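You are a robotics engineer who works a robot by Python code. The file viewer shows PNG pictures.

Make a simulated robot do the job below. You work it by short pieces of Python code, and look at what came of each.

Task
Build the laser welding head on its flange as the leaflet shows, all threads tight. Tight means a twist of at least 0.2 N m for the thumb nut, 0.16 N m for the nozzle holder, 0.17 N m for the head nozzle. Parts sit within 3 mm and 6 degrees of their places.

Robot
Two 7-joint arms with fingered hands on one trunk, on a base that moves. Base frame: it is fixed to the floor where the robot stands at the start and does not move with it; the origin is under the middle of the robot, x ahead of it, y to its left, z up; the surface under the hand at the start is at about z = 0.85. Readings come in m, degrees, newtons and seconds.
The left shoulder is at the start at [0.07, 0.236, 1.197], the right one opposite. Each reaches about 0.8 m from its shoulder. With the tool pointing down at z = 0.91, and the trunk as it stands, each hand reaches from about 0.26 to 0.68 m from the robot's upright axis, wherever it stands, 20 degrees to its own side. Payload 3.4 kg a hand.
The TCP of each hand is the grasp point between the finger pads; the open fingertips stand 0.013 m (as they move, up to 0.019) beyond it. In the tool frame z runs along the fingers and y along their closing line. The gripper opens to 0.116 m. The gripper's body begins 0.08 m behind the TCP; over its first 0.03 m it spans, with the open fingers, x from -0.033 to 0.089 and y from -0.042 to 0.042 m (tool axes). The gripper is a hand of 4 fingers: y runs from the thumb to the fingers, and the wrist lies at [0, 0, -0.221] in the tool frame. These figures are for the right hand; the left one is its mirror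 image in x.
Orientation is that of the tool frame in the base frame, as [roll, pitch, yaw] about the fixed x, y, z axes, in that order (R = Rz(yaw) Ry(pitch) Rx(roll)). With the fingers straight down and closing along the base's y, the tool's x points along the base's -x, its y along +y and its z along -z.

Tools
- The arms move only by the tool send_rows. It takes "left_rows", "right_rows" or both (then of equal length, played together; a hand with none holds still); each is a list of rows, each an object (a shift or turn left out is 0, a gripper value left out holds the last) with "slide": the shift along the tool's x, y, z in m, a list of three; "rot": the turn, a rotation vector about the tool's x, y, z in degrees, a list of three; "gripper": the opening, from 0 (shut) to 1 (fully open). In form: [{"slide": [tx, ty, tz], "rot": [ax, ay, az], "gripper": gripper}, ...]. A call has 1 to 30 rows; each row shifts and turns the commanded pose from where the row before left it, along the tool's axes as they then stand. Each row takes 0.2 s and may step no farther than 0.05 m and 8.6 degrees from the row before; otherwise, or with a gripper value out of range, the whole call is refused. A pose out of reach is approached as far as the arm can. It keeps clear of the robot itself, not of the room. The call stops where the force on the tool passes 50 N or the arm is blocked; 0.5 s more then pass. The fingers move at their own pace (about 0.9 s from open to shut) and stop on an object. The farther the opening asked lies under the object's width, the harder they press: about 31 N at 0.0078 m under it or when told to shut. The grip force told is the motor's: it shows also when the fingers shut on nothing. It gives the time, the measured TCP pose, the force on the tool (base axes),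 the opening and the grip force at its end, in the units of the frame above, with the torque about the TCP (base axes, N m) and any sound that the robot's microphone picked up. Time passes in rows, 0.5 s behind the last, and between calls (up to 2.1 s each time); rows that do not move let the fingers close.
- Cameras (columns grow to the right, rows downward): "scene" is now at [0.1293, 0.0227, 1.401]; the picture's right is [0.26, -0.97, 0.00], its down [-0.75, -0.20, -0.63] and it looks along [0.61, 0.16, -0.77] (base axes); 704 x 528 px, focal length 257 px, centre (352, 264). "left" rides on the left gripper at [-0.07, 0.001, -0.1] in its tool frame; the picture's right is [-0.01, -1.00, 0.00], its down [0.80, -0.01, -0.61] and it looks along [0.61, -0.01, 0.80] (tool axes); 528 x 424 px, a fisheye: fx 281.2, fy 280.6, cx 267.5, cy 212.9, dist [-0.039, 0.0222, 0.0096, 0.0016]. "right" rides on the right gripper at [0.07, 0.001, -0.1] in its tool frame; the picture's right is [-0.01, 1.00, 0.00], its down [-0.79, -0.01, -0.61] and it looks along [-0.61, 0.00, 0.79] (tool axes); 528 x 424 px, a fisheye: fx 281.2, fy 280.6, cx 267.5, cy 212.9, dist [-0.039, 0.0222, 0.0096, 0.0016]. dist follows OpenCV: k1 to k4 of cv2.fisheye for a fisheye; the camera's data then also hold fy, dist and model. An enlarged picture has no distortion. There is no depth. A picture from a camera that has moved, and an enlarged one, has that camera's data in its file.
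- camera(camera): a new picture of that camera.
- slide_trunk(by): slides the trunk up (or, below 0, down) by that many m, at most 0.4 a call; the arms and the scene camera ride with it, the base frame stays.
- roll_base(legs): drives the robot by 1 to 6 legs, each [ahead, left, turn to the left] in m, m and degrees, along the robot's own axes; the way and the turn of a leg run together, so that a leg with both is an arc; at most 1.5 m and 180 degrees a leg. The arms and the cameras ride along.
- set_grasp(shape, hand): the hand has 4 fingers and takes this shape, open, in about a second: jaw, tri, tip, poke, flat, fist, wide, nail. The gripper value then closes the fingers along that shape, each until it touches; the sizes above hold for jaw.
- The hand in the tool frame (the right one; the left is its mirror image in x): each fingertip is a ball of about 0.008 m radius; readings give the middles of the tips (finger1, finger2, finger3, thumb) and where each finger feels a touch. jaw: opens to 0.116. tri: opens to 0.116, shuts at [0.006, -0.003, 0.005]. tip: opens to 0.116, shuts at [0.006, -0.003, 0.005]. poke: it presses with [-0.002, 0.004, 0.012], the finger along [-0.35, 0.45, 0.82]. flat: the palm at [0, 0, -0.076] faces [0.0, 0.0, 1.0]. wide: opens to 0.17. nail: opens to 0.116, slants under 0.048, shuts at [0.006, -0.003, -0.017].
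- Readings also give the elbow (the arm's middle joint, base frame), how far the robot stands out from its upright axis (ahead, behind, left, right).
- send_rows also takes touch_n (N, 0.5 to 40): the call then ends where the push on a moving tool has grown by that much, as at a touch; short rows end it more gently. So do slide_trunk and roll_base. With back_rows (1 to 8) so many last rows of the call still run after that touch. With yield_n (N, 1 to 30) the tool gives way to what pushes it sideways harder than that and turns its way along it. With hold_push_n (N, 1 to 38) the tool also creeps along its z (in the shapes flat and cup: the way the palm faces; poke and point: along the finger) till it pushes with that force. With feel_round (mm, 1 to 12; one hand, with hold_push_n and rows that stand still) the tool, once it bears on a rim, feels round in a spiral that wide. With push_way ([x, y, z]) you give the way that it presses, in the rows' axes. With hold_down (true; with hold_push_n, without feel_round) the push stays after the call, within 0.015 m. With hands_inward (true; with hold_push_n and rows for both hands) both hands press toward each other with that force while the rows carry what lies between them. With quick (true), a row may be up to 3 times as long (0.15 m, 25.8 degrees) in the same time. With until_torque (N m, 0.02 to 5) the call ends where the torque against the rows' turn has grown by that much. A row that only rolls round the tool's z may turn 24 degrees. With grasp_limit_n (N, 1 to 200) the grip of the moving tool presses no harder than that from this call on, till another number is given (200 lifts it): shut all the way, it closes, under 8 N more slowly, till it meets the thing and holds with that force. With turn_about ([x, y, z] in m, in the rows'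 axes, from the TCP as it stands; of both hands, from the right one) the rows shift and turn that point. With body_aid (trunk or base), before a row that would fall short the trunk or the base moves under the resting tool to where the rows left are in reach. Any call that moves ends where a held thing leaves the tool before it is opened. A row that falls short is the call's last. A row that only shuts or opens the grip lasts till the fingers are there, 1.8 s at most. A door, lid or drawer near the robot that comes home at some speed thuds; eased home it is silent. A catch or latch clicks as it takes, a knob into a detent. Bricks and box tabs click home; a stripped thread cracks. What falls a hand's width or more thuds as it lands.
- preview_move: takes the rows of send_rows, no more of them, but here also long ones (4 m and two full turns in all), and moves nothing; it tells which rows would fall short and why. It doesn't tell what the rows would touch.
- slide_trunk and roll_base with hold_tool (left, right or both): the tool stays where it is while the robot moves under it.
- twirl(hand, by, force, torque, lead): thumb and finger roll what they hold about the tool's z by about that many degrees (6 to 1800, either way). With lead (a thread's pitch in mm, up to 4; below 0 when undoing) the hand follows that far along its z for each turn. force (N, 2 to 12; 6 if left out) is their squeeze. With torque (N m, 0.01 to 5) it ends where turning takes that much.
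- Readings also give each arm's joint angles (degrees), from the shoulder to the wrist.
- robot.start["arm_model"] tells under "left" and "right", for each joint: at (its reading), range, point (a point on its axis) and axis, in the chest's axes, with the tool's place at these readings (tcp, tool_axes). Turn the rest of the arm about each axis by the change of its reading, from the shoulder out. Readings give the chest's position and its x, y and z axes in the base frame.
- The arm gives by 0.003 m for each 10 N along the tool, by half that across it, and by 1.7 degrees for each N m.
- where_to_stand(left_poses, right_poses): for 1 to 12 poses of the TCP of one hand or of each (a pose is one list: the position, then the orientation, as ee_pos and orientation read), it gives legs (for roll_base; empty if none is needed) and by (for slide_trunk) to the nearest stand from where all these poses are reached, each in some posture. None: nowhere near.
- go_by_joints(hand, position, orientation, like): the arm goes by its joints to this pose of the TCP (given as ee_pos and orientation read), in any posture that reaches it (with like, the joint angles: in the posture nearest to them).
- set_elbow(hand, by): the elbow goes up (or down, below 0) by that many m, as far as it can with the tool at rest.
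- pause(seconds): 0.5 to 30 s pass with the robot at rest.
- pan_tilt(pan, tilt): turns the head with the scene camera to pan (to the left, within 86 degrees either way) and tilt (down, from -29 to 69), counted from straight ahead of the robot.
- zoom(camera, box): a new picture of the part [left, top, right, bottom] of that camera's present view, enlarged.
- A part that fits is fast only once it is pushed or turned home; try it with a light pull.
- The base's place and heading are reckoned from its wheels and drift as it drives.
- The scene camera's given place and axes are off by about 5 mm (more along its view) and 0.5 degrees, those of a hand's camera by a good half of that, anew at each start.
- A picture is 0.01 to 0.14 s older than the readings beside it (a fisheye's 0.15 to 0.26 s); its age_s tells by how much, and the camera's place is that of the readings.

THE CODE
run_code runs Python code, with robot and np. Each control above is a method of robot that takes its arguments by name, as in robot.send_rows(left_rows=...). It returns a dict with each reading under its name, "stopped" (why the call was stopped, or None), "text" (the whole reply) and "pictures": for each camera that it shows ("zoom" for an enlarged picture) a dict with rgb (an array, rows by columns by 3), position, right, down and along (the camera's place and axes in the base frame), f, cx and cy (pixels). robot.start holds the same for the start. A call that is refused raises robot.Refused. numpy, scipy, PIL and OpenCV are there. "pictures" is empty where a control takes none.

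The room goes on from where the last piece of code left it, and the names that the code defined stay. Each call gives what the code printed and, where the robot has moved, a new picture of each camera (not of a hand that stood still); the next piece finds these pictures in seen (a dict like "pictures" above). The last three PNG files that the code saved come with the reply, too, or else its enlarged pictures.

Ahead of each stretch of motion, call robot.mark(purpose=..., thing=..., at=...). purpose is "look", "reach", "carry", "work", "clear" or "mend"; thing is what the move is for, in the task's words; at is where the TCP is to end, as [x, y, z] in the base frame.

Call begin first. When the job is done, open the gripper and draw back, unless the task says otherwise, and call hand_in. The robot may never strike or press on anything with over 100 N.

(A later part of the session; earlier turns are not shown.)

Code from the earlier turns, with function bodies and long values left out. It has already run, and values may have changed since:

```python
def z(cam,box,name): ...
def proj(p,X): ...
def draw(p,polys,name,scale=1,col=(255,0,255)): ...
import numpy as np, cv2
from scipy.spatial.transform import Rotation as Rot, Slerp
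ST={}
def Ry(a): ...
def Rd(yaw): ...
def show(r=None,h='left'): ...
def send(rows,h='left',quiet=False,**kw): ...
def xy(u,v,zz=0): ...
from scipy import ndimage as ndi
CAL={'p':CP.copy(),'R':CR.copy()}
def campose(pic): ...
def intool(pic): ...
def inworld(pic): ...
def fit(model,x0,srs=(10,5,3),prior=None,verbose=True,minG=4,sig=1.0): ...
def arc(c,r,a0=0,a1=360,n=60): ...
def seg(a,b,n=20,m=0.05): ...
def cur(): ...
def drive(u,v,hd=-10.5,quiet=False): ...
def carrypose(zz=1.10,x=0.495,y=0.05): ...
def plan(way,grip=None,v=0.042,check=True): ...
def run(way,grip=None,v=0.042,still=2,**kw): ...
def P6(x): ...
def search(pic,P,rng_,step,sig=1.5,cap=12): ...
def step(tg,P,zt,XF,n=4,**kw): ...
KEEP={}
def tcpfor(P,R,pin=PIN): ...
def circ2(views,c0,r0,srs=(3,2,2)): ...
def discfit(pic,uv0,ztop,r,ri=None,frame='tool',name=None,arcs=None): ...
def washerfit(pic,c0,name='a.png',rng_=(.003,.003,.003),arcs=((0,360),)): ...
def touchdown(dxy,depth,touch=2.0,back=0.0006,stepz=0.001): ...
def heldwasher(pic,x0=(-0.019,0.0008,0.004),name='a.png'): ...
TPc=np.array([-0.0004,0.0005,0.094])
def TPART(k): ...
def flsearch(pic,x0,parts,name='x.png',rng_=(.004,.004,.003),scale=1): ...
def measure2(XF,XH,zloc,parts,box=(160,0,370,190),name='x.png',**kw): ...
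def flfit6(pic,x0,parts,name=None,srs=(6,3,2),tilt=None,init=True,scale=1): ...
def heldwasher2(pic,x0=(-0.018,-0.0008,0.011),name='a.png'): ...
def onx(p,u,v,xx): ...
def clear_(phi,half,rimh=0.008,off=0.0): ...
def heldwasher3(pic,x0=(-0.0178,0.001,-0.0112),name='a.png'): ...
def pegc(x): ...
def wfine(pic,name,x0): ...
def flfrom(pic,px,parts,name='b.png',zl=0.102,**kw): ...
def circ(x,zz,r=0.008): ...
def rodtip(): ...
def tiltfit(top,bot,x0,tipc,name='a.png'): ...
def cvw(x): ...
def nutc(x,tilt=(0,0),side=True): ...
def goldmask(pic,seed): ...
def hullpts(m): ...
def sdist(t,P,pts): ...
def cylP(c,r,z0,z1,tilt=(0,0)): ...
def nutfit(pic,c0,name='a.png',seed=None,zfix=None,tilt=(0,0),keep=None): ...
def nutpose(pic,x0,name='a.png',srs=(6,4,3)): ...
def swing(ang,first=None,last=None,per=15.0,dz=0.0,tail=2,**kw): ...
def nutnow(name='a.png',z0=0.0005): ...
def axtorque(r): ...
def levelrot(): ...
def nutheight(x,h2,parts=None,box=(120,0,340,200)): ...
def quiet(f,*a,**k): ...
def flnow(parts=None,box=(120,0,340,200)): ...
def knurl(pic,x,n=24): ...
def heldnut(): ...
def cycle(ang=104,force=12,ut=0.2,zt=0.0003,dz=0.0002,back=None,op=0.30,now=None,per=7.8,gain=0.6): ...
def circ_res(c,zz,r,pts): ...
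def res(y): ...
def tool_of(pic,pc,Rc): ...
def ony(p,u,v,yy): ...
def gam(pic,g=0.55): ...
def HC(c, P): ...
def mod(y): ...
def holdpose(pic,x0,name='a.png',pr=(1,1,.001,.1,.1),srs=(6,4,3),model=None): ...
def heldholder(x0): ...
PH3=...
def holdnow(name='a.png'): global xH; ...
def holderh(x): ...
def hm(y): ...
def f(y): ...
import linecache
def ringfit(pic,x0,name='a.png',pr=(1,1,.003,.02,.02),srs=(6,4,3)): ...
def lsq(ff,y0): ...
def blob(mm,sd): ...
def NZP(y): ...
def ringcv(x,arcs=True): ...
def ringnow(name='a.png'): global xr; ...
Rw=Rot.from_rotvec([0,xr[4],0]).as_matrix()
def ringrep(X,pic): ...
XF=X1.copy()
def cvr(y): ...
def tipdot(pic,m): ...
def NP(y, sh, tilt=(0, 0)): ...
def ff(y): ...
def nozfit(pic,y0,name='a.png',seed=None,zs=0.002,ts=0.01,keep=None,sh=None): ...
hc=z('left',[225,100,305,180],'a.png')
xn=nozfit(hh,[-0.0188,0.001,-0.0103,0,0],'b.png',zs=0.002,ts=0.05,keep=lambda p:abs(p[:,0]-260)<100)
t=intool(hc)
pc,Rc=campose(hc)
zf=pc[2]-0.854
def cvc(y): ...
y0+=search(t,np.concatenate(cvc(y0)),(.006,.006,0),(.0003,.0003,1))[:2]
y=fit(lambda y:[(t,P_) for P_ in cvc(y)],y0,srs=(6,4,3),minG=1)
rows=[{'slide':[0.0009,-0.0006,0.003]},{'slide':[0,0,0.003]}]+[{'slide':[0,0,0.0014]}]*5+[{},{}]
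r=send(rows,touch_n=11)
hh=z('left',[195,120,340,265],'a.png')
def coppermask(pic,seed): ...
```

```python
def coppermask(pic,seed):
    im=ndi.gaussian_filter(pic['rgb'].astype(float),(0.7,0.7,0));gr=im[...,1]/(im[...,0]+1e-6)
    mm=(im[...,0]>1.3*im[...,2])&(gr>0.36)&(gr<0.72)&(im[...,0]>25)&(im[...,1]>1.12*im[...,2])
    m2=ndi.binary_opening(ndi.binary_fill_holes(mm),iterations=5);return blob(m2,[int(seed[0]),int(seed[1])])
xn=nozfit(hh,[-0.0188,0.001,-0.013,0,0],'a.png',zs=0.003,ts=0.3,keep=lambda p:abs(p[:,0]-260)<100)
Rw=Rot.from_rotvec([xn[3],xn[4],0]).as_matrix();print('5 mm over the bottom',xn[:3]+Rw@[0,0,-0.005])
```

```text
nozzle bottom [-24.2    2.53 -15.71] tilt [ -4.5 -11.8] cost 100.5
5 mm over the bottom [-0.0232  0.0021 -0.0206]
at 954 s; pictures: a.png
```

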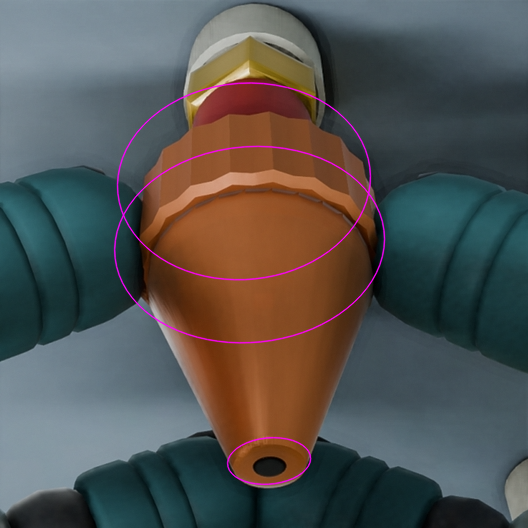

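```python
def nozcv(y,sh,cam=None):
    # y: bottom centre, tilts; sh: r, knurl h, cone base r, cone base h, hole r, tip r
    cam=CAL['p'] if cam is None else cam
    Rw=Rot.from_rotvec([y[3],y[4],0]).as_matrix();o=Rw.T@(cam-y[:3]);a0=np.degrees(np.arctan2(o[1],o[0]));H_=0.0329
    L=[arc([0,0,0],sh[0],a0-50,a0+50,40),arc([0,0,-sh[1]],sh[0],a0-50,a0+50,40),arc([0,0,-sh[3]],sh[2],a0-55,a0+55,40),arc([0,0,-H_],sh[4],n=24),arc([0,0,-H_+0.0005],sh[5],a0+120,a0+240,14)]
    k=(sh[2]-sh[5])/(H_-0.0005-sh[3]);apex=-(sh[3]+sh[2]/k);da=np.degrees(np.arccos(np.clip(k*(o[2]-apex)/np.hypot(o[0],o[1]),-1,1)))
    for sg in (1,-1):
        a=np.radians(a0+sg*da);hs_=np.linspace(0.017,0.030,20);rr=sh[2]-k*(hs_-sh[3]);L.append(np.stack([rr*np.cos(a),rr*np.sin(a),-hs_],1))
    return [P_@Rw.T+y[:3] for P_ in L]
t0=intool(KEEP['noz1']);y0=np.array([-0.0172,0.0033,0.0247])
x=fit(lambda x:[(t0,P_) for P_ in nozcv(np.array([x[0],x[1],y0[2],0,0]),x[2:])],[y0[0],y0[1],0.0126,0.0092,0.0113,0.0100,0.0014,0.0033],srs=(4,3,2),minG=1,prior=[1,1,.001,.001,.001,.0003,.001,.001])
NS2=x[2:].copy();draw(t0,nozcv(np.array([x[0],x[1],y0[2],0,0]),NS2),'b.png')
def nozedge(pic,y0,name='a.png',pr=(1,1,.01,.3,.3),srs=(10,6,3),verbose=True):
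    t=intool(pic);y=fit(lambda y:[(t,P_) for P_ in nozcv(y,NS2)],y0,srs=srs,minG=1,prior=list(pr),verbose=verbose);draw(t,nozcv(y,NS2),name)
    Rw=Rot.from_rotvec([y[3],y[4],0]).as_matrix();print('bottom',np.round(y[:3]*1000,2),'tilt',np.round(np.degrees(y[3:5]),1),'5 mm up',np.round((y[:3]+Rw@[0,0,-0.005])*1000,2));return y
xn=nozedge(hh,np.array([-0.0200,0.0015,-0.0130,np.radians(-3),np.radians(-7)]))
```

```text
fit [-0.0172  0.0033  0.0126  0.0095  0.0111  0.0097  0.0014  0.0032] n 206 of 198 inl 0.92 med 0.44 px
fit [-0.0198  0.0015 -0.0139 -0.0456 -0.1095] n 203 of 198 inl 0.55 med 0.86 px
bottom [-19.75   1.48 -13.87] tilt [-2.6 -6.3] 5 mm up [-19.21   1.25 -18.84]
at 954 s; pictures: b.png, a.png
```

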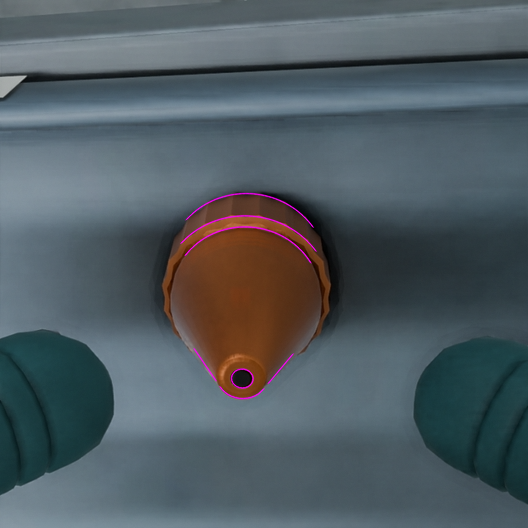

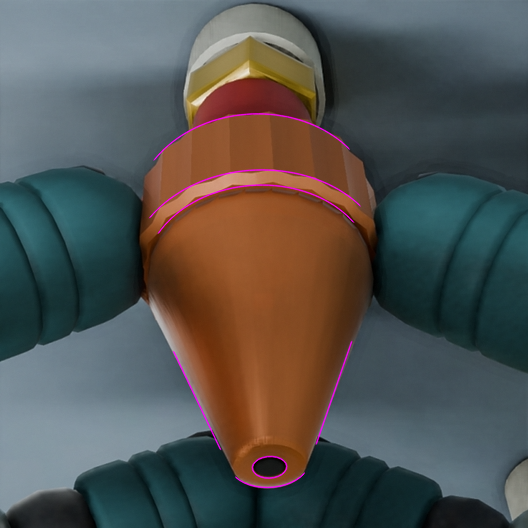

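```python
robot.mark(purpose='carry',thing='head nozzle',at=[0.68,-0.41,1.03])
r=send([{'slide':[0,0,-0.001],'gripper':0.0},{'slide':[0,0,-0.004]},{'slide':[0,0,-0.008]}],grasp_limit_n=8,quiet=True)
NB=[195,120,340,265]
hh=z('left',NB,'b.png');xn=nozedge(hh,xn,'b.png')
r=run([(xy(0.55,0.45,0.90),Rd(182)),(xy(0.53,0.35,0.93),Rd(175))],v=0.03,still=0)
hh=z('left',NB,'a.png');xn=nozedge(hh,xn)
```

```text
fit [-0.0197  0.0017 -0.0116 -0.0402 -0.1559] n 193 of 198 inl 0.46 med 1.18 px
bottom [-19.7    1.72 -11.59] tilt [-2.3 -8.9] 5 mm up [-18.93   1.52 -16.52]
  q end [  93.  112. -111.  120. -100.   76.  106.] q2max 113 q1min 93 q4max 120 q5min -100 q6max 76 q7 78..106 elbow vmax 0.501 err 0.0000 leaf 0.086
   10 every row is in reach
t 957.8 stop None | p [0.4189 0.476  0.9281] yaw 174.80 z [ 0.0071  0.0011 -1.    ] F [0.2, -0.2, -2.0] T [0.01, -0.05, 0.02] gap 0.0132 gf 8.0
   q [94.2, 112.4, -112.2, 120.2, -101.1, 74.8, 106.0] elb [0.1326, 0.5521, 1.2325] base [0.0429, 0.0607, -11.7] chest z 1.2498
   > left_touch: [[-0.0179, 0.0139, -0.0177], -, -, [-0.0195, -0.0119, -0.017]]
   > left joints allow a turn about the tool's z of: [280.0, -60.0]
   cam-pose [0.4178 0.4755 0.9289] yaw 174.82 z [ 0.0042  0.0033 -1.    ]
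fit [-0.0195  0.0015 -0.0126 -0.0135 -0.0664] n 203 of 198 inl 0.53 med 0.97 px
bottom [-19.5    1.54 -12.65] tilt [-0.8 -3.8] 5 mm up [-19.17   1.48 -17.64]
at 958 s; pictures: scene, left, b.png, a.png
```

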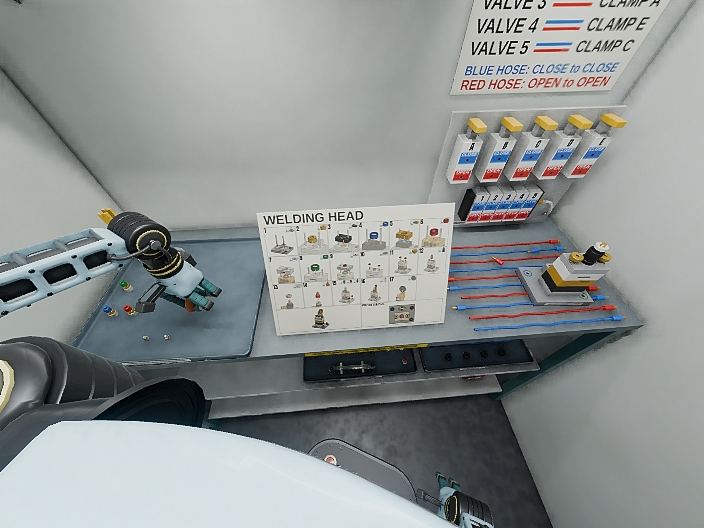

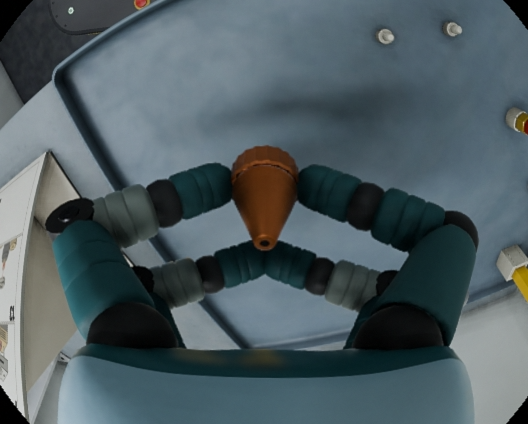

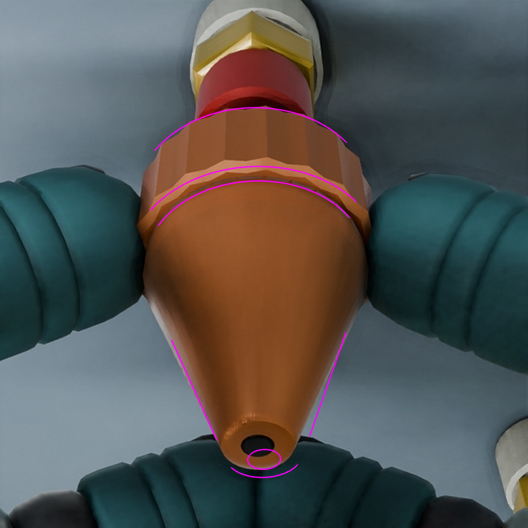

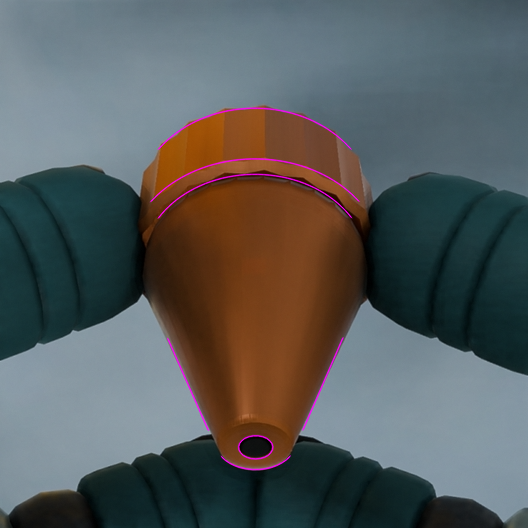

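```python
r=run([(xy(0.51,0.29,1.04),Rd(170)),(xy(0.50,0.25,1.09),Rd(168)),(carrypose(1.12,0.48,0.05),Rd(162))],v=0.04,still=0)
hh=z('left',NB,'a.png');xn=nozedge(hh,xn)
```

```text
q end [103.  21. -91.  86. -78.  95. 148.] q2max 113 q1min 94 q4max 133 q5min -101 q6max 103 q7 106..151 elbow vmax 0.500 err 0.0000 leaf 0.060
   17 every row is in reach
t 962.5 stop None | p [0.5232 0.0125 1.1208] yaw 162.10 z [-0.0011  0.0022 -1.    ] F [-0.6, 0.3, -0.2] T [-0.01, 0.0, 0.01] gap 0.0132 gf 8.0
   q [103.3, 21.9, -90.6, 86.5, -78.0, 95.0, 148.7] elb [0.427, 0.2998, 1.3111] base [0.0429, 0.0607, -11.7] chest z 1.2498
   > left_touch: [[-0.0177, 0.0133, -0.0181], -, -, [-0.019, -0.0103, -0.0182]]
   > left joints allow a turn about the tool's z of: [320.0, -20.0]
   cam-pose [0.5244 0.0136 1.1205] yaw 162.00 z [ 0.0005  0.     -1.    ]
fit [-0.0193  0.0014 -0.0119 -0.0039 -0.1039] n 203 of 198 inl 0.52 med 0.94 px
bottom [-19.3    1.36 -11.94] tilt [-0.2 -6. ] 5 mm up [-18.78   1.34 -16.91]
at 963 s; pictures: scene, left, a.png
```

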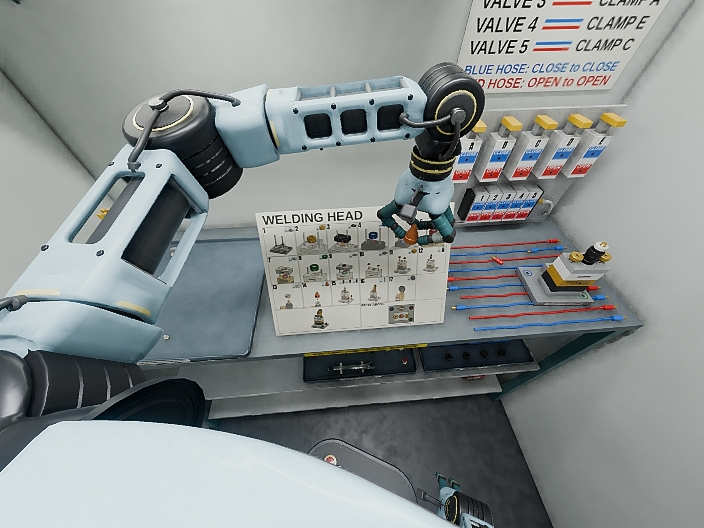

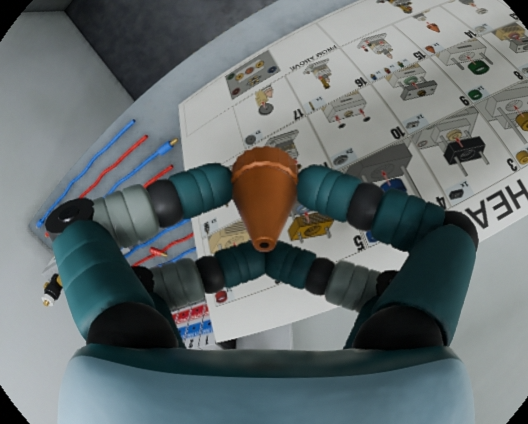

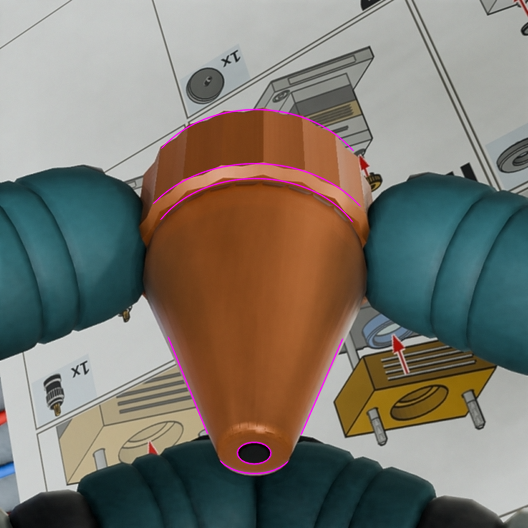

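```python
def nozheld(name='b.png'):
    global xn
    h_=z('left',NB,name);t=intool(h_)
    def full(y):   # y: bottom y, bottom z, tilts; the axis passes through the pinch line
        return np.array([-0.0191+np.tan(y[3])*(y[1]+0.0175),y[0],y[1],y[2],y[3]])
    y=fit(lambda y:[(t,P_) for P_ in nozcv(full(y),NS2)],xn[1:],srs=(12,6,3),minG=1,prior=[1,.003,.1,.3],verbose=False)
    xn=full(y);draw(t,nozcv(xn,NS2),name);print('bottom',np.round(xn[:3]*1000,2),'tilt',np.round(np.degrees(xn[3:5]),1));return h_
nozheld()
r=drive(0.06,-0.365)
nozheld()
Rw=Rot.from_rotvec([xn[3],xn[4],0]).as_matrix();R=Rd(165)@Rw.T
stud=np.array([0.6625,-0.411,0.889+0.1543])
T=stud+[0,0,0.018]-R@xn[:3]
rows,ok=plan([(T+[-0.008,0.005,0.03],R),(T,R)],v=0.025)
```

```text
bottom [-19.54   1.53 -12.68] tilt [-0.5 -5.2]
base [ 0.0596 -0.3546] -10.9 stop None t 965.5 []
bottom [-19.51   1.63 -12.75] tilt [-0.7 -5. ]
  q end [ 97.  12. -96.  72. -87.  85. 146.] q2max 22 q1min 97 q4max 86 q5min -87 q6max 95 q7 146..148 elbow vmax -0.228 err 0.0000 leaf 0.259
   7 every row is in reach
at 966 s; pictures: scene, right, left, b.png
```

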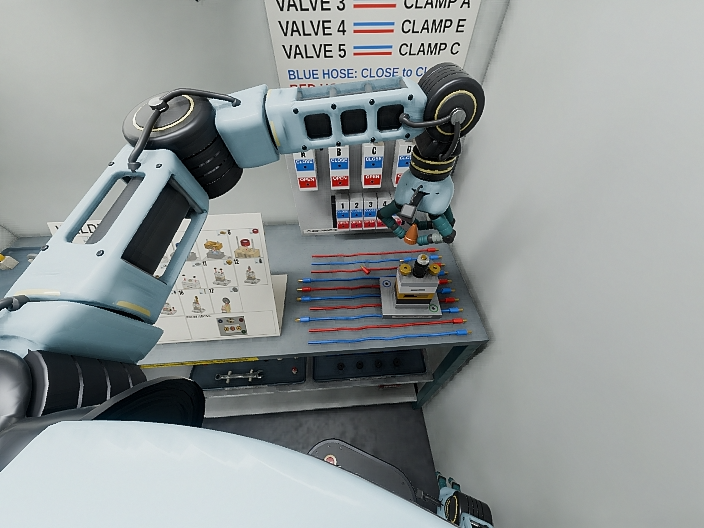

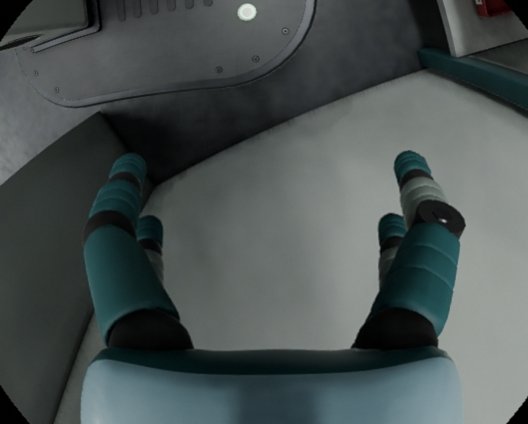

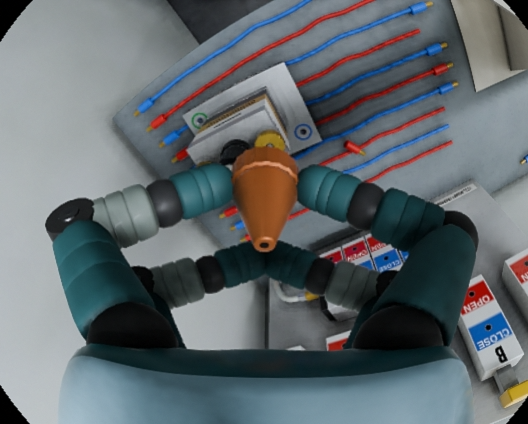

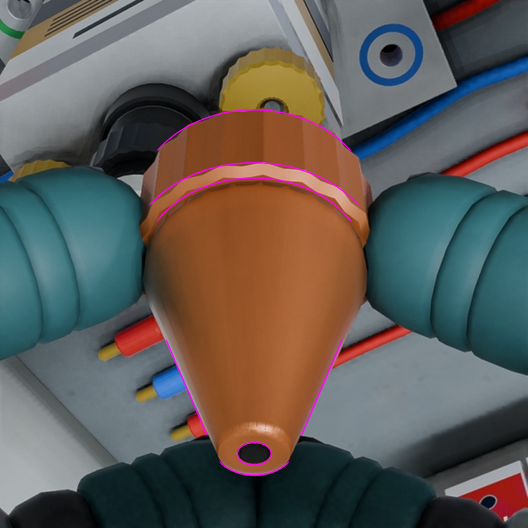

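```python
robot.mark(purpose='carry',thing='head nozzle',at=[float(a) for a in T-[0,0,0.022]])
r=send(rows+[{},{}])
nozheld()
hf=z('left',[185,10,355,180],'a.png')
X1=flsearch(hf,XF,PH3,'a.png',rng_=(.008,.008,.002));print(X1)
def nozrep(X,pic):
    pc,Rc=campose(pic);c_,R_=P6(X);Rw=Rot.from_rotvec([xn[3],xn[4],0]).as_matrix()
    P_=R_.T@(pc+Rc@xn[:3]-c_);ax=R_.T@Rc@Rw[:,2];print('nozzle bottom in flange frame',np.round(P_*1000,2),'axis',ax);return P_
P=nozrep(X1,hf)
```

```text
t 967.4 stop None | p [ 0.6819 -0.4156  1.0489] yaw 164.80 z [ 0.0882 -0.0077 -0.9961] F [0.2, 0.4, 0.0] T [-0.02, 0.0, -0.01] gap 0.0132 gf 7.8
   q [96.8, 12.3, -96.0, 72.9, -87.1, 85.5, 146.2] elb [0.5315, -0.1383, 1.2799] base [0.1493, -0.3271, -10.9] chest z 1.2493
   > left_mean force: [0.52, -0.07, -1.05]
   > left_touch: [[-0.0185, 0.0127, -0.0179], -, -, [-0.0192, -0.0113, -0.0186]]
   > right_mean force: [0.35, 0.19, -0.4]
   > left joints allow a turn about the tool's z of: [310.0, -20.0]
bottom [-19.49   1.55 -12.8 ] tilt [-0.5 -4.7]
fit [  0.6637  -0.4116   0.8881 100.5714] n 174 of 174 inl 0.93 med 0.22 px
[  0.6637  -0.4116   0.8881 100.5714   0.       0.    ]
nozzle bottom in flange frame [  0.84   1.21 172.42] axis [ 0.0045 -0.0069 -1.    ]
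at 967 s; pictures: scene, left, b.png, a.png
```

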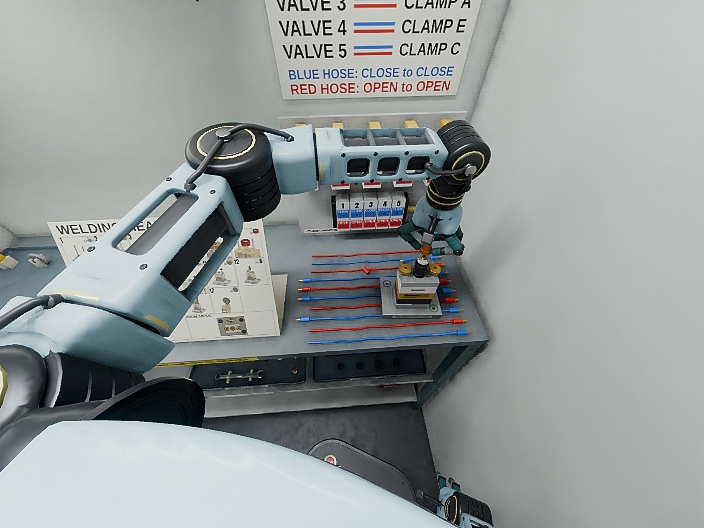

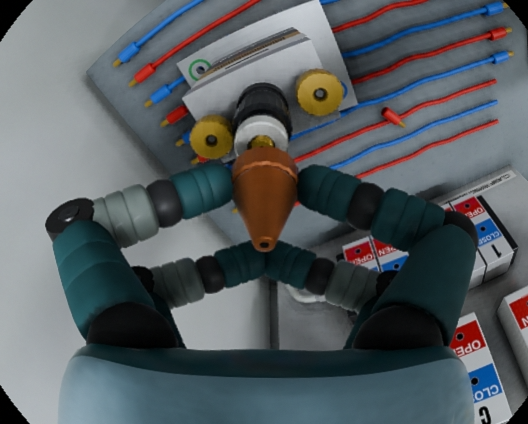

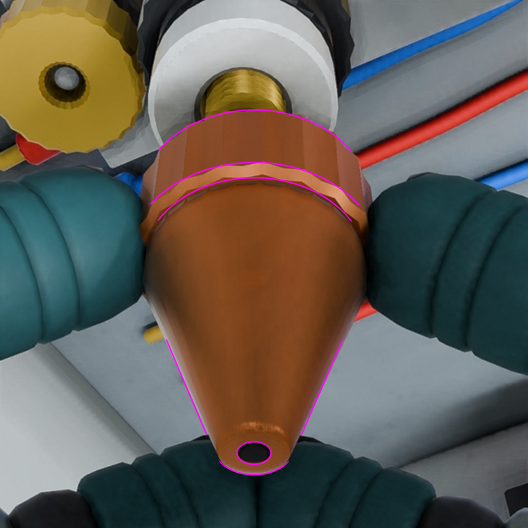

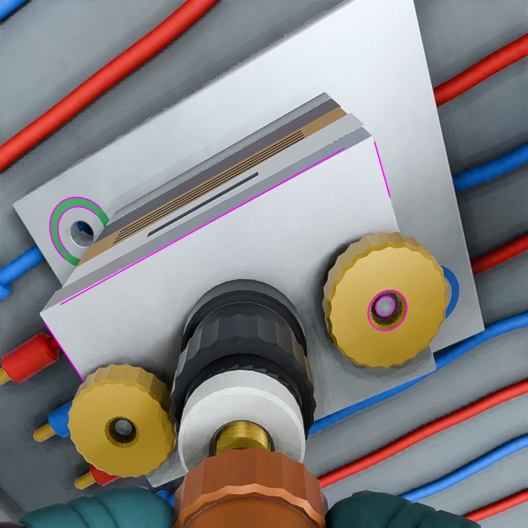

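```python
XF=X1.copy();c_,R_=P6(XF)
hs=z('left',[230,100,300,170],'a.png');w=inworld(hs)
cw=c_+R_@[TPc[0],TPc[1],0];o=np.array(w['position'])-cw;a0=np.degrees(np.arctan2(o[1],o[0]))
def cvs(y):
    b=np.array([y[0],y[1],c_[2]]);b2=np.array([y[2],y[3],c_[2]]);L=[]
    for sg in (1,-1):
        a=np.radians(a0+sg*84);d=np.array([np.cos(a),np.sin(a),0])*0.0049;L.append(seg(b+d+[0,0,0.1475],b+d+[0,0,0.1520],12))
    L+=[arc(b2+[0,0,0.1391],0.012,a0-55,a0+55,30),arc(b2+[0,0,0.1466],0.0059,a0-80,a0+80,30)]
    return L
y=fit(lambda y:[(w,P_) for P_ in cvs(y)],[*cw[:2],*cw[:2]],srs=(10,6,3),minG=1,prior=[.001,.001,.002,.002]);draw(w,cvs(y),'a.png')
print('stud',R_.T@(np.array([y[0],y[1],0])-c_),'ring',R_.T@(np.array([y[2],y[3],0])-c_),TPc)
```

```text
fit [ 0.6619 -0.412   0.6636 -0.4128] n 88 of 84 inl 0.81 med 0.46 px
stud [-0.      0.0019 -0.8881] ring [-0.0011  0.0004 -0.8881] [-0.0004  0.0005  0.094 ]
at 967 s; pictures: a.png
```

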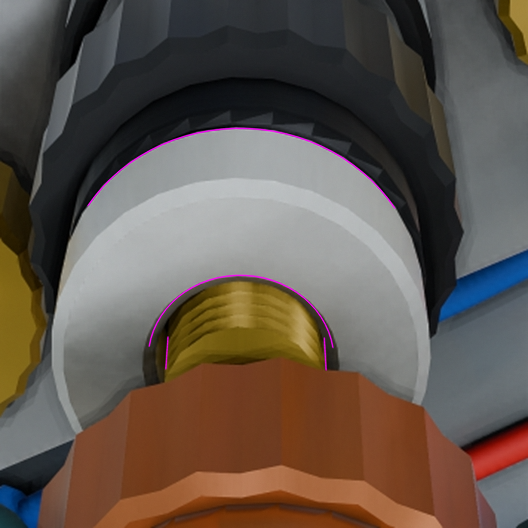

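```python
STc=np.array([-0.00068,0.00043])
r=step(P[:2]+(STc-P[:2])*0.8,P,0.1543+0.0035,XF,n=4)
nozheld()
hf=z('left',[175,10,365,200],'a.png')
X1=flsearch(hf,XF,PH3,'a.png',rng_=(.003,.003,.001));P=nozrep(X1,hf)
```

```text
bottom [-19.52   1.45 -12.68] tilt [-0.3 -5. ]
fit [  0.6628  -0.412    0.8891 100.6166] n 174 of 174 inl 0.96 med 0.24 px
nozzle bottom in flange frame [ -1.44  -1.73 157.39] axis [ 0.0069 -0.0063 -1.    ]
at 969 s; pictures: scene, left, b.png, a.png
```

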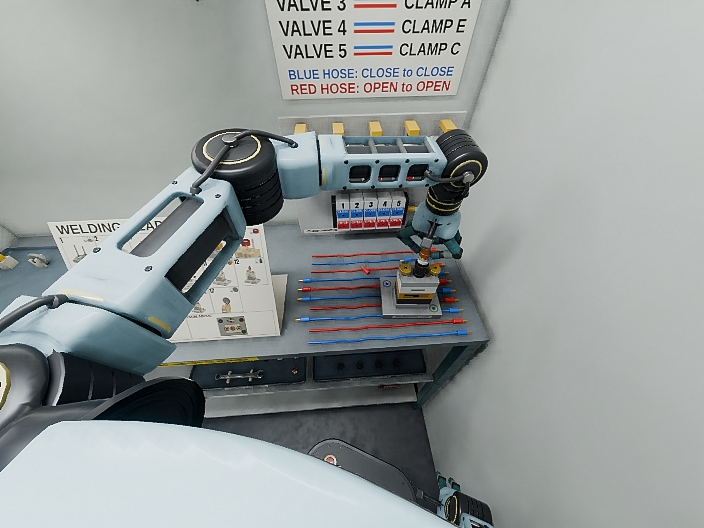

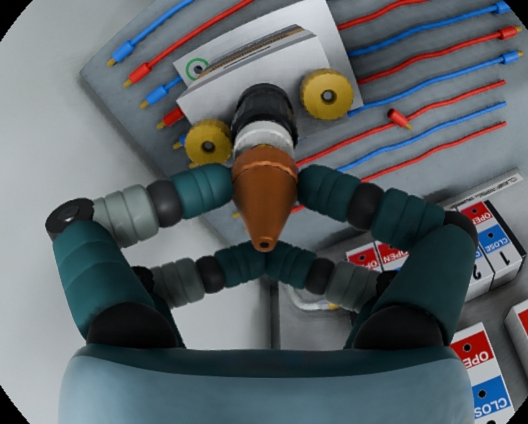

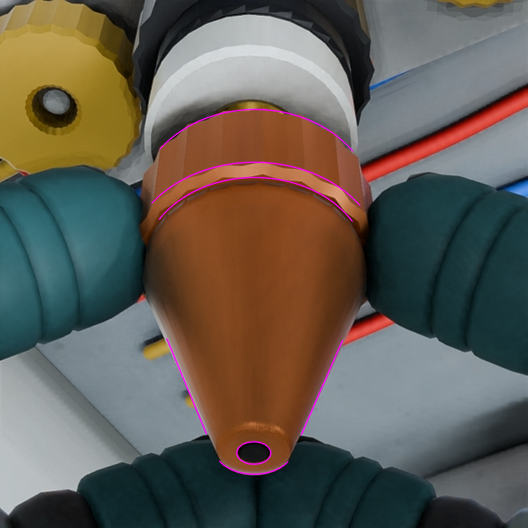

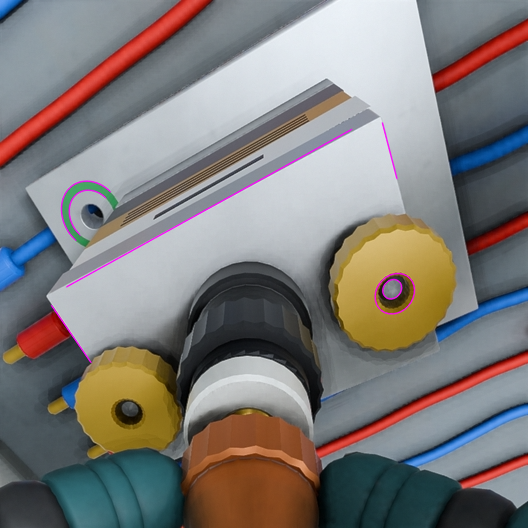

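```python
XF=X1.copy()
r=step(P[:2]+(STc-P[:2])*0.75,P,0.1543+0.002,XF,n=1)
nozheld()
hf=z('left',[175,10,365,200],'a.png')
X1=flsearch(hf,XF,PH3,'a.png',rng_=(.003,.003,.001));P=nozrep(X1,hf)
```

```text
bottom [-19.82   1.35 -12.49] tilt [-0.2 -8.2]
fit [  0.6611  -0.4118   0.8894 100.4623] n 174 of 174 inl 0.94 med 0.24 px
nozzle bottom in flange frame [ -1.06  -0.23 155.78] axis [ 0.0347  0.0439 -0.9984]
at 970 s; pictures: scene, b.png, a.png
```

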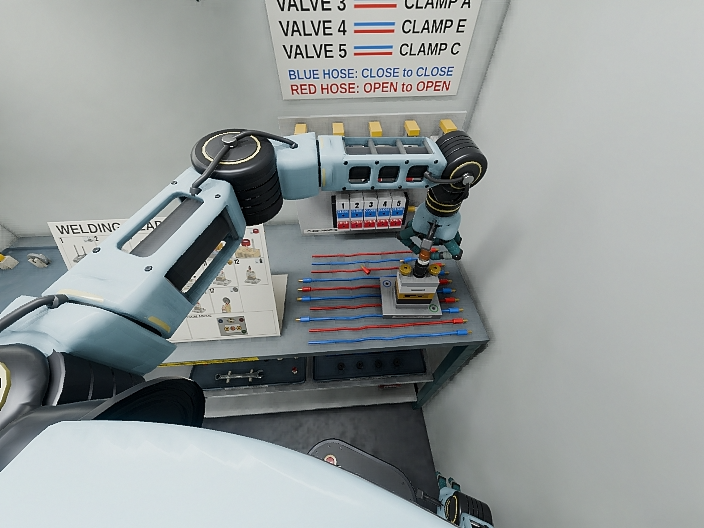

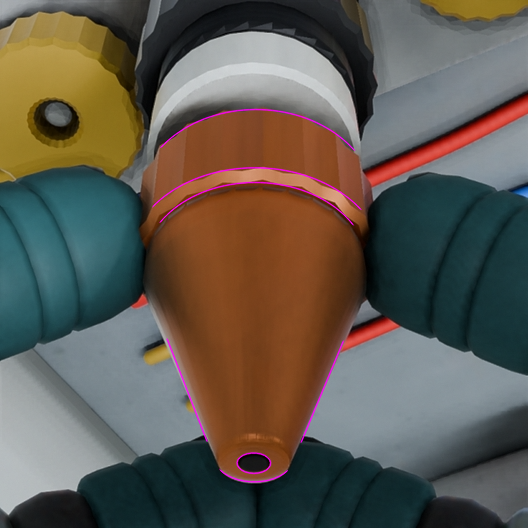

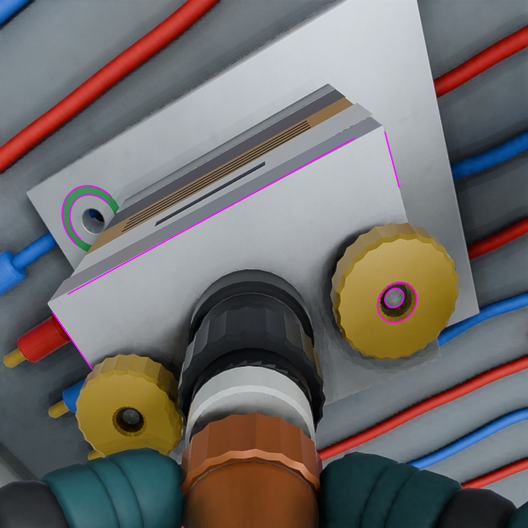

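```python
show()
hs=z('left',[220,105,310,195],'a.png');w=inworld(hs);pc,Rc=campose(hs);c_,R_=P6(X1)
cw=c_+R_@[-0.0011,0.0004,0];o=np.array(w['position'])-cw;a0=np.degrees(np.arctan2(o[1],o[0]))
def cvs(y): return [arc([y[0],y[1],y[2]-0.0075],0.012,a0-62,a0+62,40),arc([y[0],y[1],y[2]-0.0006],0.012,a0-70,a0+70,40),arc([y[0],y[1],y[2]],0.0114,a0-60,a0+60,40)]
y=fit(lambda y:[(w,P_) for P_ in cvs(y)],[cw[0],cw[1],c_[2]+0.1466],srs=(6,4,3),minG=1);draw(w,cvs(y),'a.png');print('ring top centre in flange frame',R_.T@(y-c_))
```

```text
t 969.6 stop None | p [ 0.6833 -0.4174  1.0362] yaw 164.90 z [ 0.0928 -0.0106 -0.9956] F [0.5, 0.2, -0.1] T [0.01, 0.01, 0.01] gap 0.0132 gf 7.7
   q [95.5, 11.9, -96.7, 72.3, -88.1, 84.1, 146.1] elb [0.5356, -0.1379, 1.2719] base [0.1493, -0.3271, -10.9] chest z 1.2493
   > left_mean force: [-0.03, -0.36, 0.06]
   > left_touch: [[-0.0179, 0.0133, -0.0179], -, -, [-0.0189, -0.0113, -0.0179]]
   > right_mean force: [-0.3, 0.03, 0.17]
   > left joints allow a turn about the tool's z of: [310.0, -20.0]
fit [ 0.6602 -0.4128  1.038 ] n 120 of 120 inl 0.38 med 1.79 px
ring top centre in flange frame [-0.0008  0.001   0.1486]
at 970 s; pictures: a.png
```

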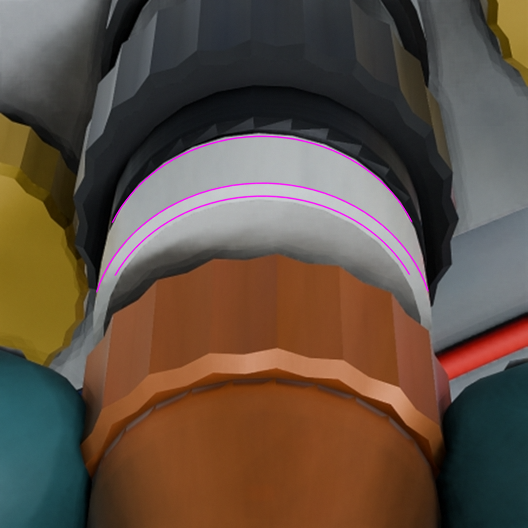

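```python
XF=X1.copy();STc=np.array([-0.00055,0.0009])
pc,Rc=cur();dn=Rc.T@[0,0,-1.];d0=Rc.T@P6(XF)[1]@[*(STc-P[:2])*0.9,0.0004]
rows=[{'slide':d0.tolist(),'rot':[0,3.0,0]},{}]
r=send(rows,turn_about=xn[:3].tolist(),quiet=True)
nozheld()
hf=z('left',[175,10,365,200],'a.png')
X1=flsearch(hf,XF,PH3,'a.png',rng_=(.003,.003,.001));P=nozrep(X1,hf);show()
```

```text
bottom [-19.53   1.27 -12.62] tilt [-0.1 -5. ]
fit [  0.6642  -0.4118   0.8905 101.7247] n 165 of 174 inl 0.82 med 0.26 px
nozzle bottom in flange frame [ -0.69   0.81 156.09] axis [-0.0136 -0.0498 -0.9987]
t 970.3 stop None | p [ 0.681  -0.4165  1.0373] yaw 164.90 z [ 0.1383 -0.0283 -0.99  ] F [-0.9, 0.7, -0.6] T [0.04, -0.03, 0.0] gap 0.0132 gf 7.8
   q [96.1, 13.6, -97.1, 76.4, -90.2, 82.2, 148.8] elb [0.5327, -0.1303, 1.2754] base [0.1493, -0.3271, -10.9] chest z 1.2493
   > left_touch: [[-0.0179, 0.0128, -0.0176], -, -, [-0.0193, -0.0113, -0.0178]]
   > left joints allow a turn about the tool's z of: [320.0, -20.0]
at 970 s; pictures: scene, b.png, a.png
```

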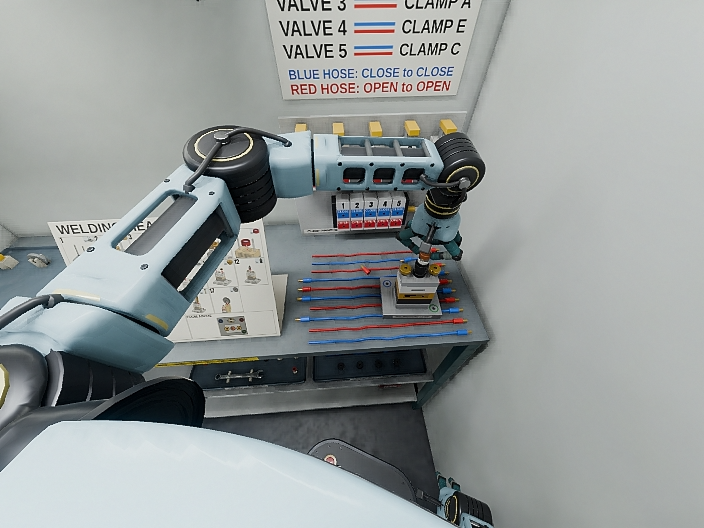

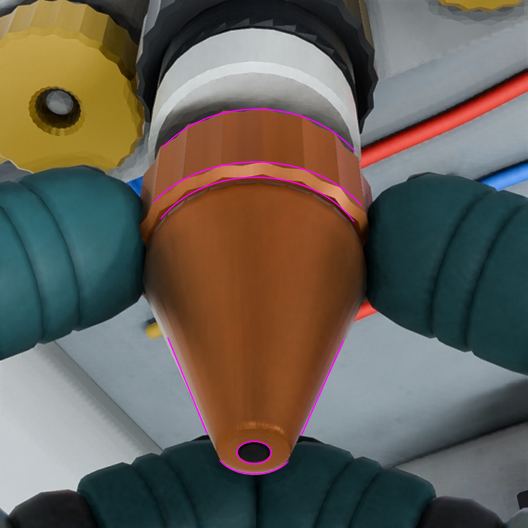

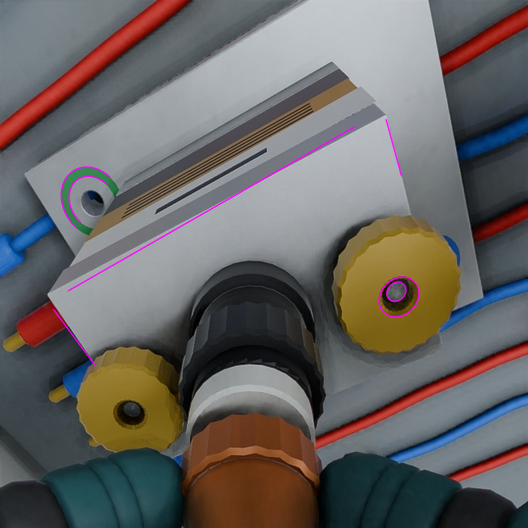

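```python
pc,Rc=cur();R2=Rc@Ry(-2.9);dn=R2.T@[0,0,-1.]
rows=[{'rot':[0,-2.9,0]},{}]+[{'slide':(dn*0.0008).tolist()}]*9+[{},{}]
r=send(rows,turn_about=xn[:3].tolist(),touch_n=3)
nozheld()
hf=z('left',[175,10,365,200],'a.png')
X1=flsearch(hf,XF,PH3,'a.png',rng_=(.003,.003,.001));P=nozrep(X1,hf)
```

```text
t 972.8 stop stopped in row 10 (left hand): the force on the tool changed by as much as was asked; the commanded pose now lies on the row's line, as far along as the tool got | p [ 0.6818 -0.4159  1.0317] yaw 165.00 z [ 0.0902 -0.0133 -0.9958] F [0.4, -1.3, 0.2] T [-0.01, 0.03, 0.01] gap 0.0132 gf 7.4
   q [95.2, 12.5, -96.8, 73.5, -88.3, 83.5, 146.7] elb [0.5346, -0.1337, 1.2735] base [0.1493, -0.3271, -10.9] chest z 1.2492
   > left_touch: [[-0.018, 0.0133, -0.0179], -, -, [-0.0191, -0.0109, -0.0184]]
   > left joints allow a turn about the tool's z of: [310.0, -20.0]
   > stopped in row 10 (left hand): the force on the tool changed by as much as was asked; the commanded pose now lies on the row's line, as far along as the tool got
bottom [-19.3    1.89 -13.48] tilt [-0.9 -2.9]
fit [  0.6617  -0.4117   0.89   100.5085] n 174 of 174 inl 0.95 med 0.24 px
nozzle bottom in flange frame [ -0.39   1.84 153.27] axis [-0.0216 -0.0319 -0.9993]
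at 973 s; pictures: scene, left, b.png, a.png
```

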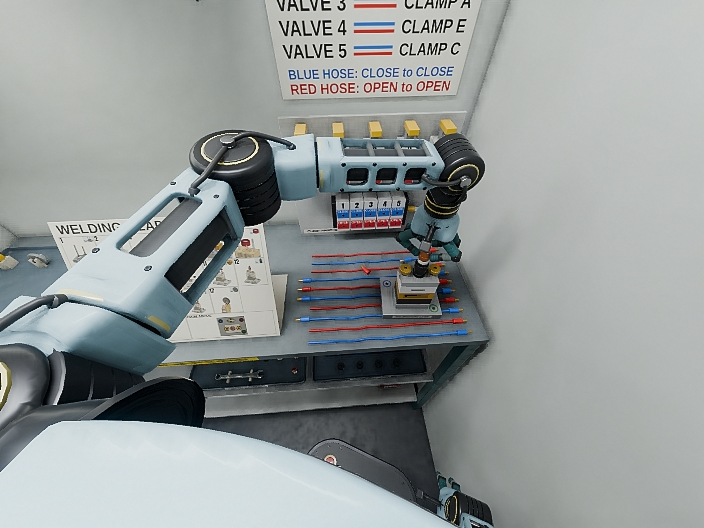

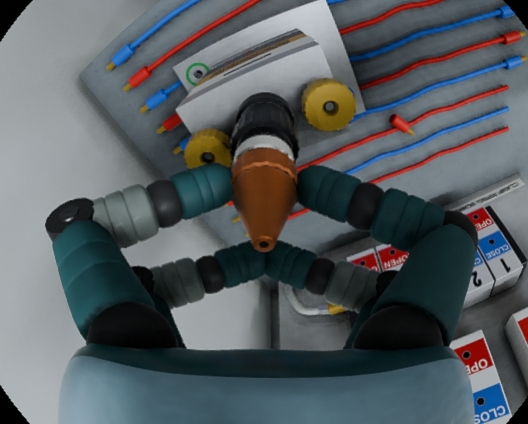

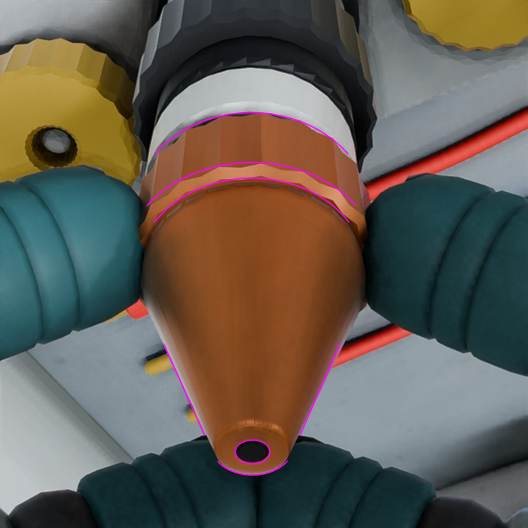

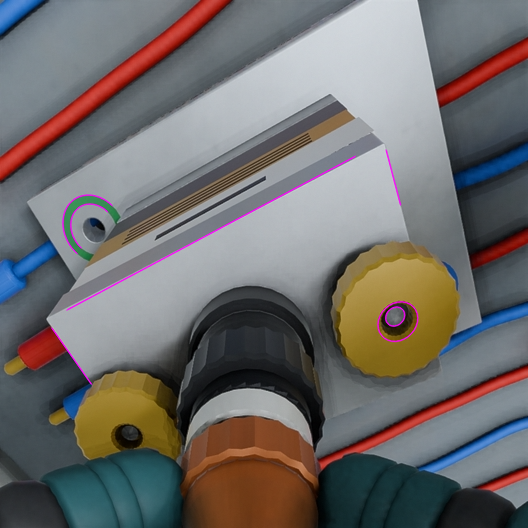

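```python
ps=seen['scene'];c_=proj(ps,[XF[0],XF[1],1.045])[0]
pz=z('scene',[int(c_[0]-22),int(c_[1]-17),int(c_[0]+22),int(c_[1]+16)],'a.png')
ks=sorted([int(k[4:]) for k in linecache.cache if k.startswith('code') and k[4:].isdigit()])
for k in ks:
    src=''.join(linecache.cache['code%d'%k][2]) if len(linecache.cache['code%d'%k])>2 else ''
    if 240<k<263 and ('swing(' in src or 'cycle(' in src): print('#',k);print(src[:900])
```

```text
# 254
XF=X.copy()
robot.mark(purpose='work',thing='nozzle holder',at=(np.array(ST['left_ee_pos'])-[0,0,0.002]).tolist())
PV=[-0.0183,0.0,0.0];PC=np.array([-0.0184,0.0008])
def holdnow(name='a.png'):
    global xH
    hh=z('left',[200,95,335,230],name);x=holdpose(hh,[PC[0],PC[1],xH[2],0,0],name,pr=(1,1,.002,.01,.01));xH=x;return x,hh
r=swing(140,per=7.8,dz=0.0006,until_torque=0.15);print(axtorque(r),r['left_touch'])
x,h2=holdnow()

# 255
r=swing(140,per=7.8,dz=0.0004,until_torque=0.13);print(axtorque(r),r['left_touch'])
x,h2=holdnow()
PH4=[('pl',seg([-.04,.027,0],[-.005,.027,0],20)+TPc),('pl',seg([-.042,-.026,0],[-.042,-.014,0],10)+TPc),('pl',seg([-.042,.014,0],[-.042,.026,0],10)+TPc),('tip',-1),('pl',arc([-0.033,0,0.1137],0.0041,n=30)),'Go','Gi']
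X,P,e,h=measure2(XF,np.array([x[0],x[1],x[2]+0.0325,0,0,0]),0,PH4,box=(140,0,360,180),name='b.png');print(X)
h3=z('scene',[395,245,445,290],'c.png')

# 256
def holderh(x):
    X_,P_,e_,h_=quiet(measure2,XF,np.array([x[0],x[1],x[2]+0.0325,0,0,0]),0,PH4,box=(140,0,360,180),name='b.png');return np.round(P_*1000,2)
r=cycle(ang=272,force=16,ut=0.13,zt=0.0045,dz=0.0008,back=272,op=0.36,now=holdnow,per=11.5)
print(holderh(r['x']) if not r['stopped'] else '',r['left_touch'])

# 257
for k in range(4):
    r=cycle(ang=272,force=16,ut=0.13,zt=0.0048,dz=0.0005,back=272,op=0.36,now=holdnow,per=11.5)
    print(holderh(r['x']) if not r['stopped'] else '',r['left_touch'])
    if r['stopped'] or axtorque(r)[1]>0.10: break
at 973 s; pictures: a.png
```

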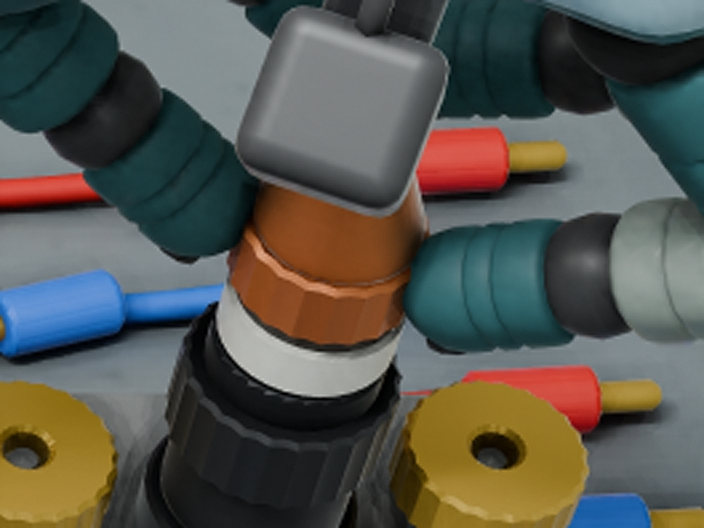

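```python
robot.mark(purpose='work',thing='head nozzle',at=(np.array(ST['left_ee_pos'])-[0,0,0.003]).tolist())
pc,Rc=cur();dn=Rc.T@[0,0,-1.]
r=send([{'slide':[0.0007,0.0003,0]},{},{},{}],hold_push_n=2.5,push_way=dn.tolist())
nozheld()
hf=z('left',[175,10,365,200],'a.png')
X1=flsearch(hf,XF,PH3,'a.png',rng_=(.003,.003,.001));P=nozrep(X1,hf)
```

```text
t 973.7 stop None | p [ 0.6822 -0.4159  1.0316] yaw 165.00 z [ 0.0902 -0.0133 -0.9958] F [-0.3, -1.7, 2.2] T [0.01, 0.04, -0.01] gap 0.0132 gf 7.9
   q [95.1, 12.4, -96.8, 73.2, -88.3, 83.5, 146.6] elb [0.5346, -0.1337, 1.2735] base [0.1492, -0.3271, -10.9] chest z 1.2497
   > left_mean force: [-0.57, -1.82, 0.88]
   > left_touch: [[-0.0185, 0.0133, -0.018], -, -, [-0.0198, -0.0111, -0.0188]]
   > right_mean force: [0.32, 0.27, 0.25]
   > left joints allow a turn about the tool's z of: [310.0, -20.0]
bottom [-19.4    2.09 -12.94] tilt [-1.1 -3.7]
fit [  0.6618  -0.4118   0.8898 100.461 ] n 174 of 174 inl 0.95 med 0.19 px
nozzle bottom in flange frame [ -0.59   1.55 152.7 ] axis [-0.018  -0.0188 -0.9997]
at 974 s; pictures: scene, b.png, a.png
```

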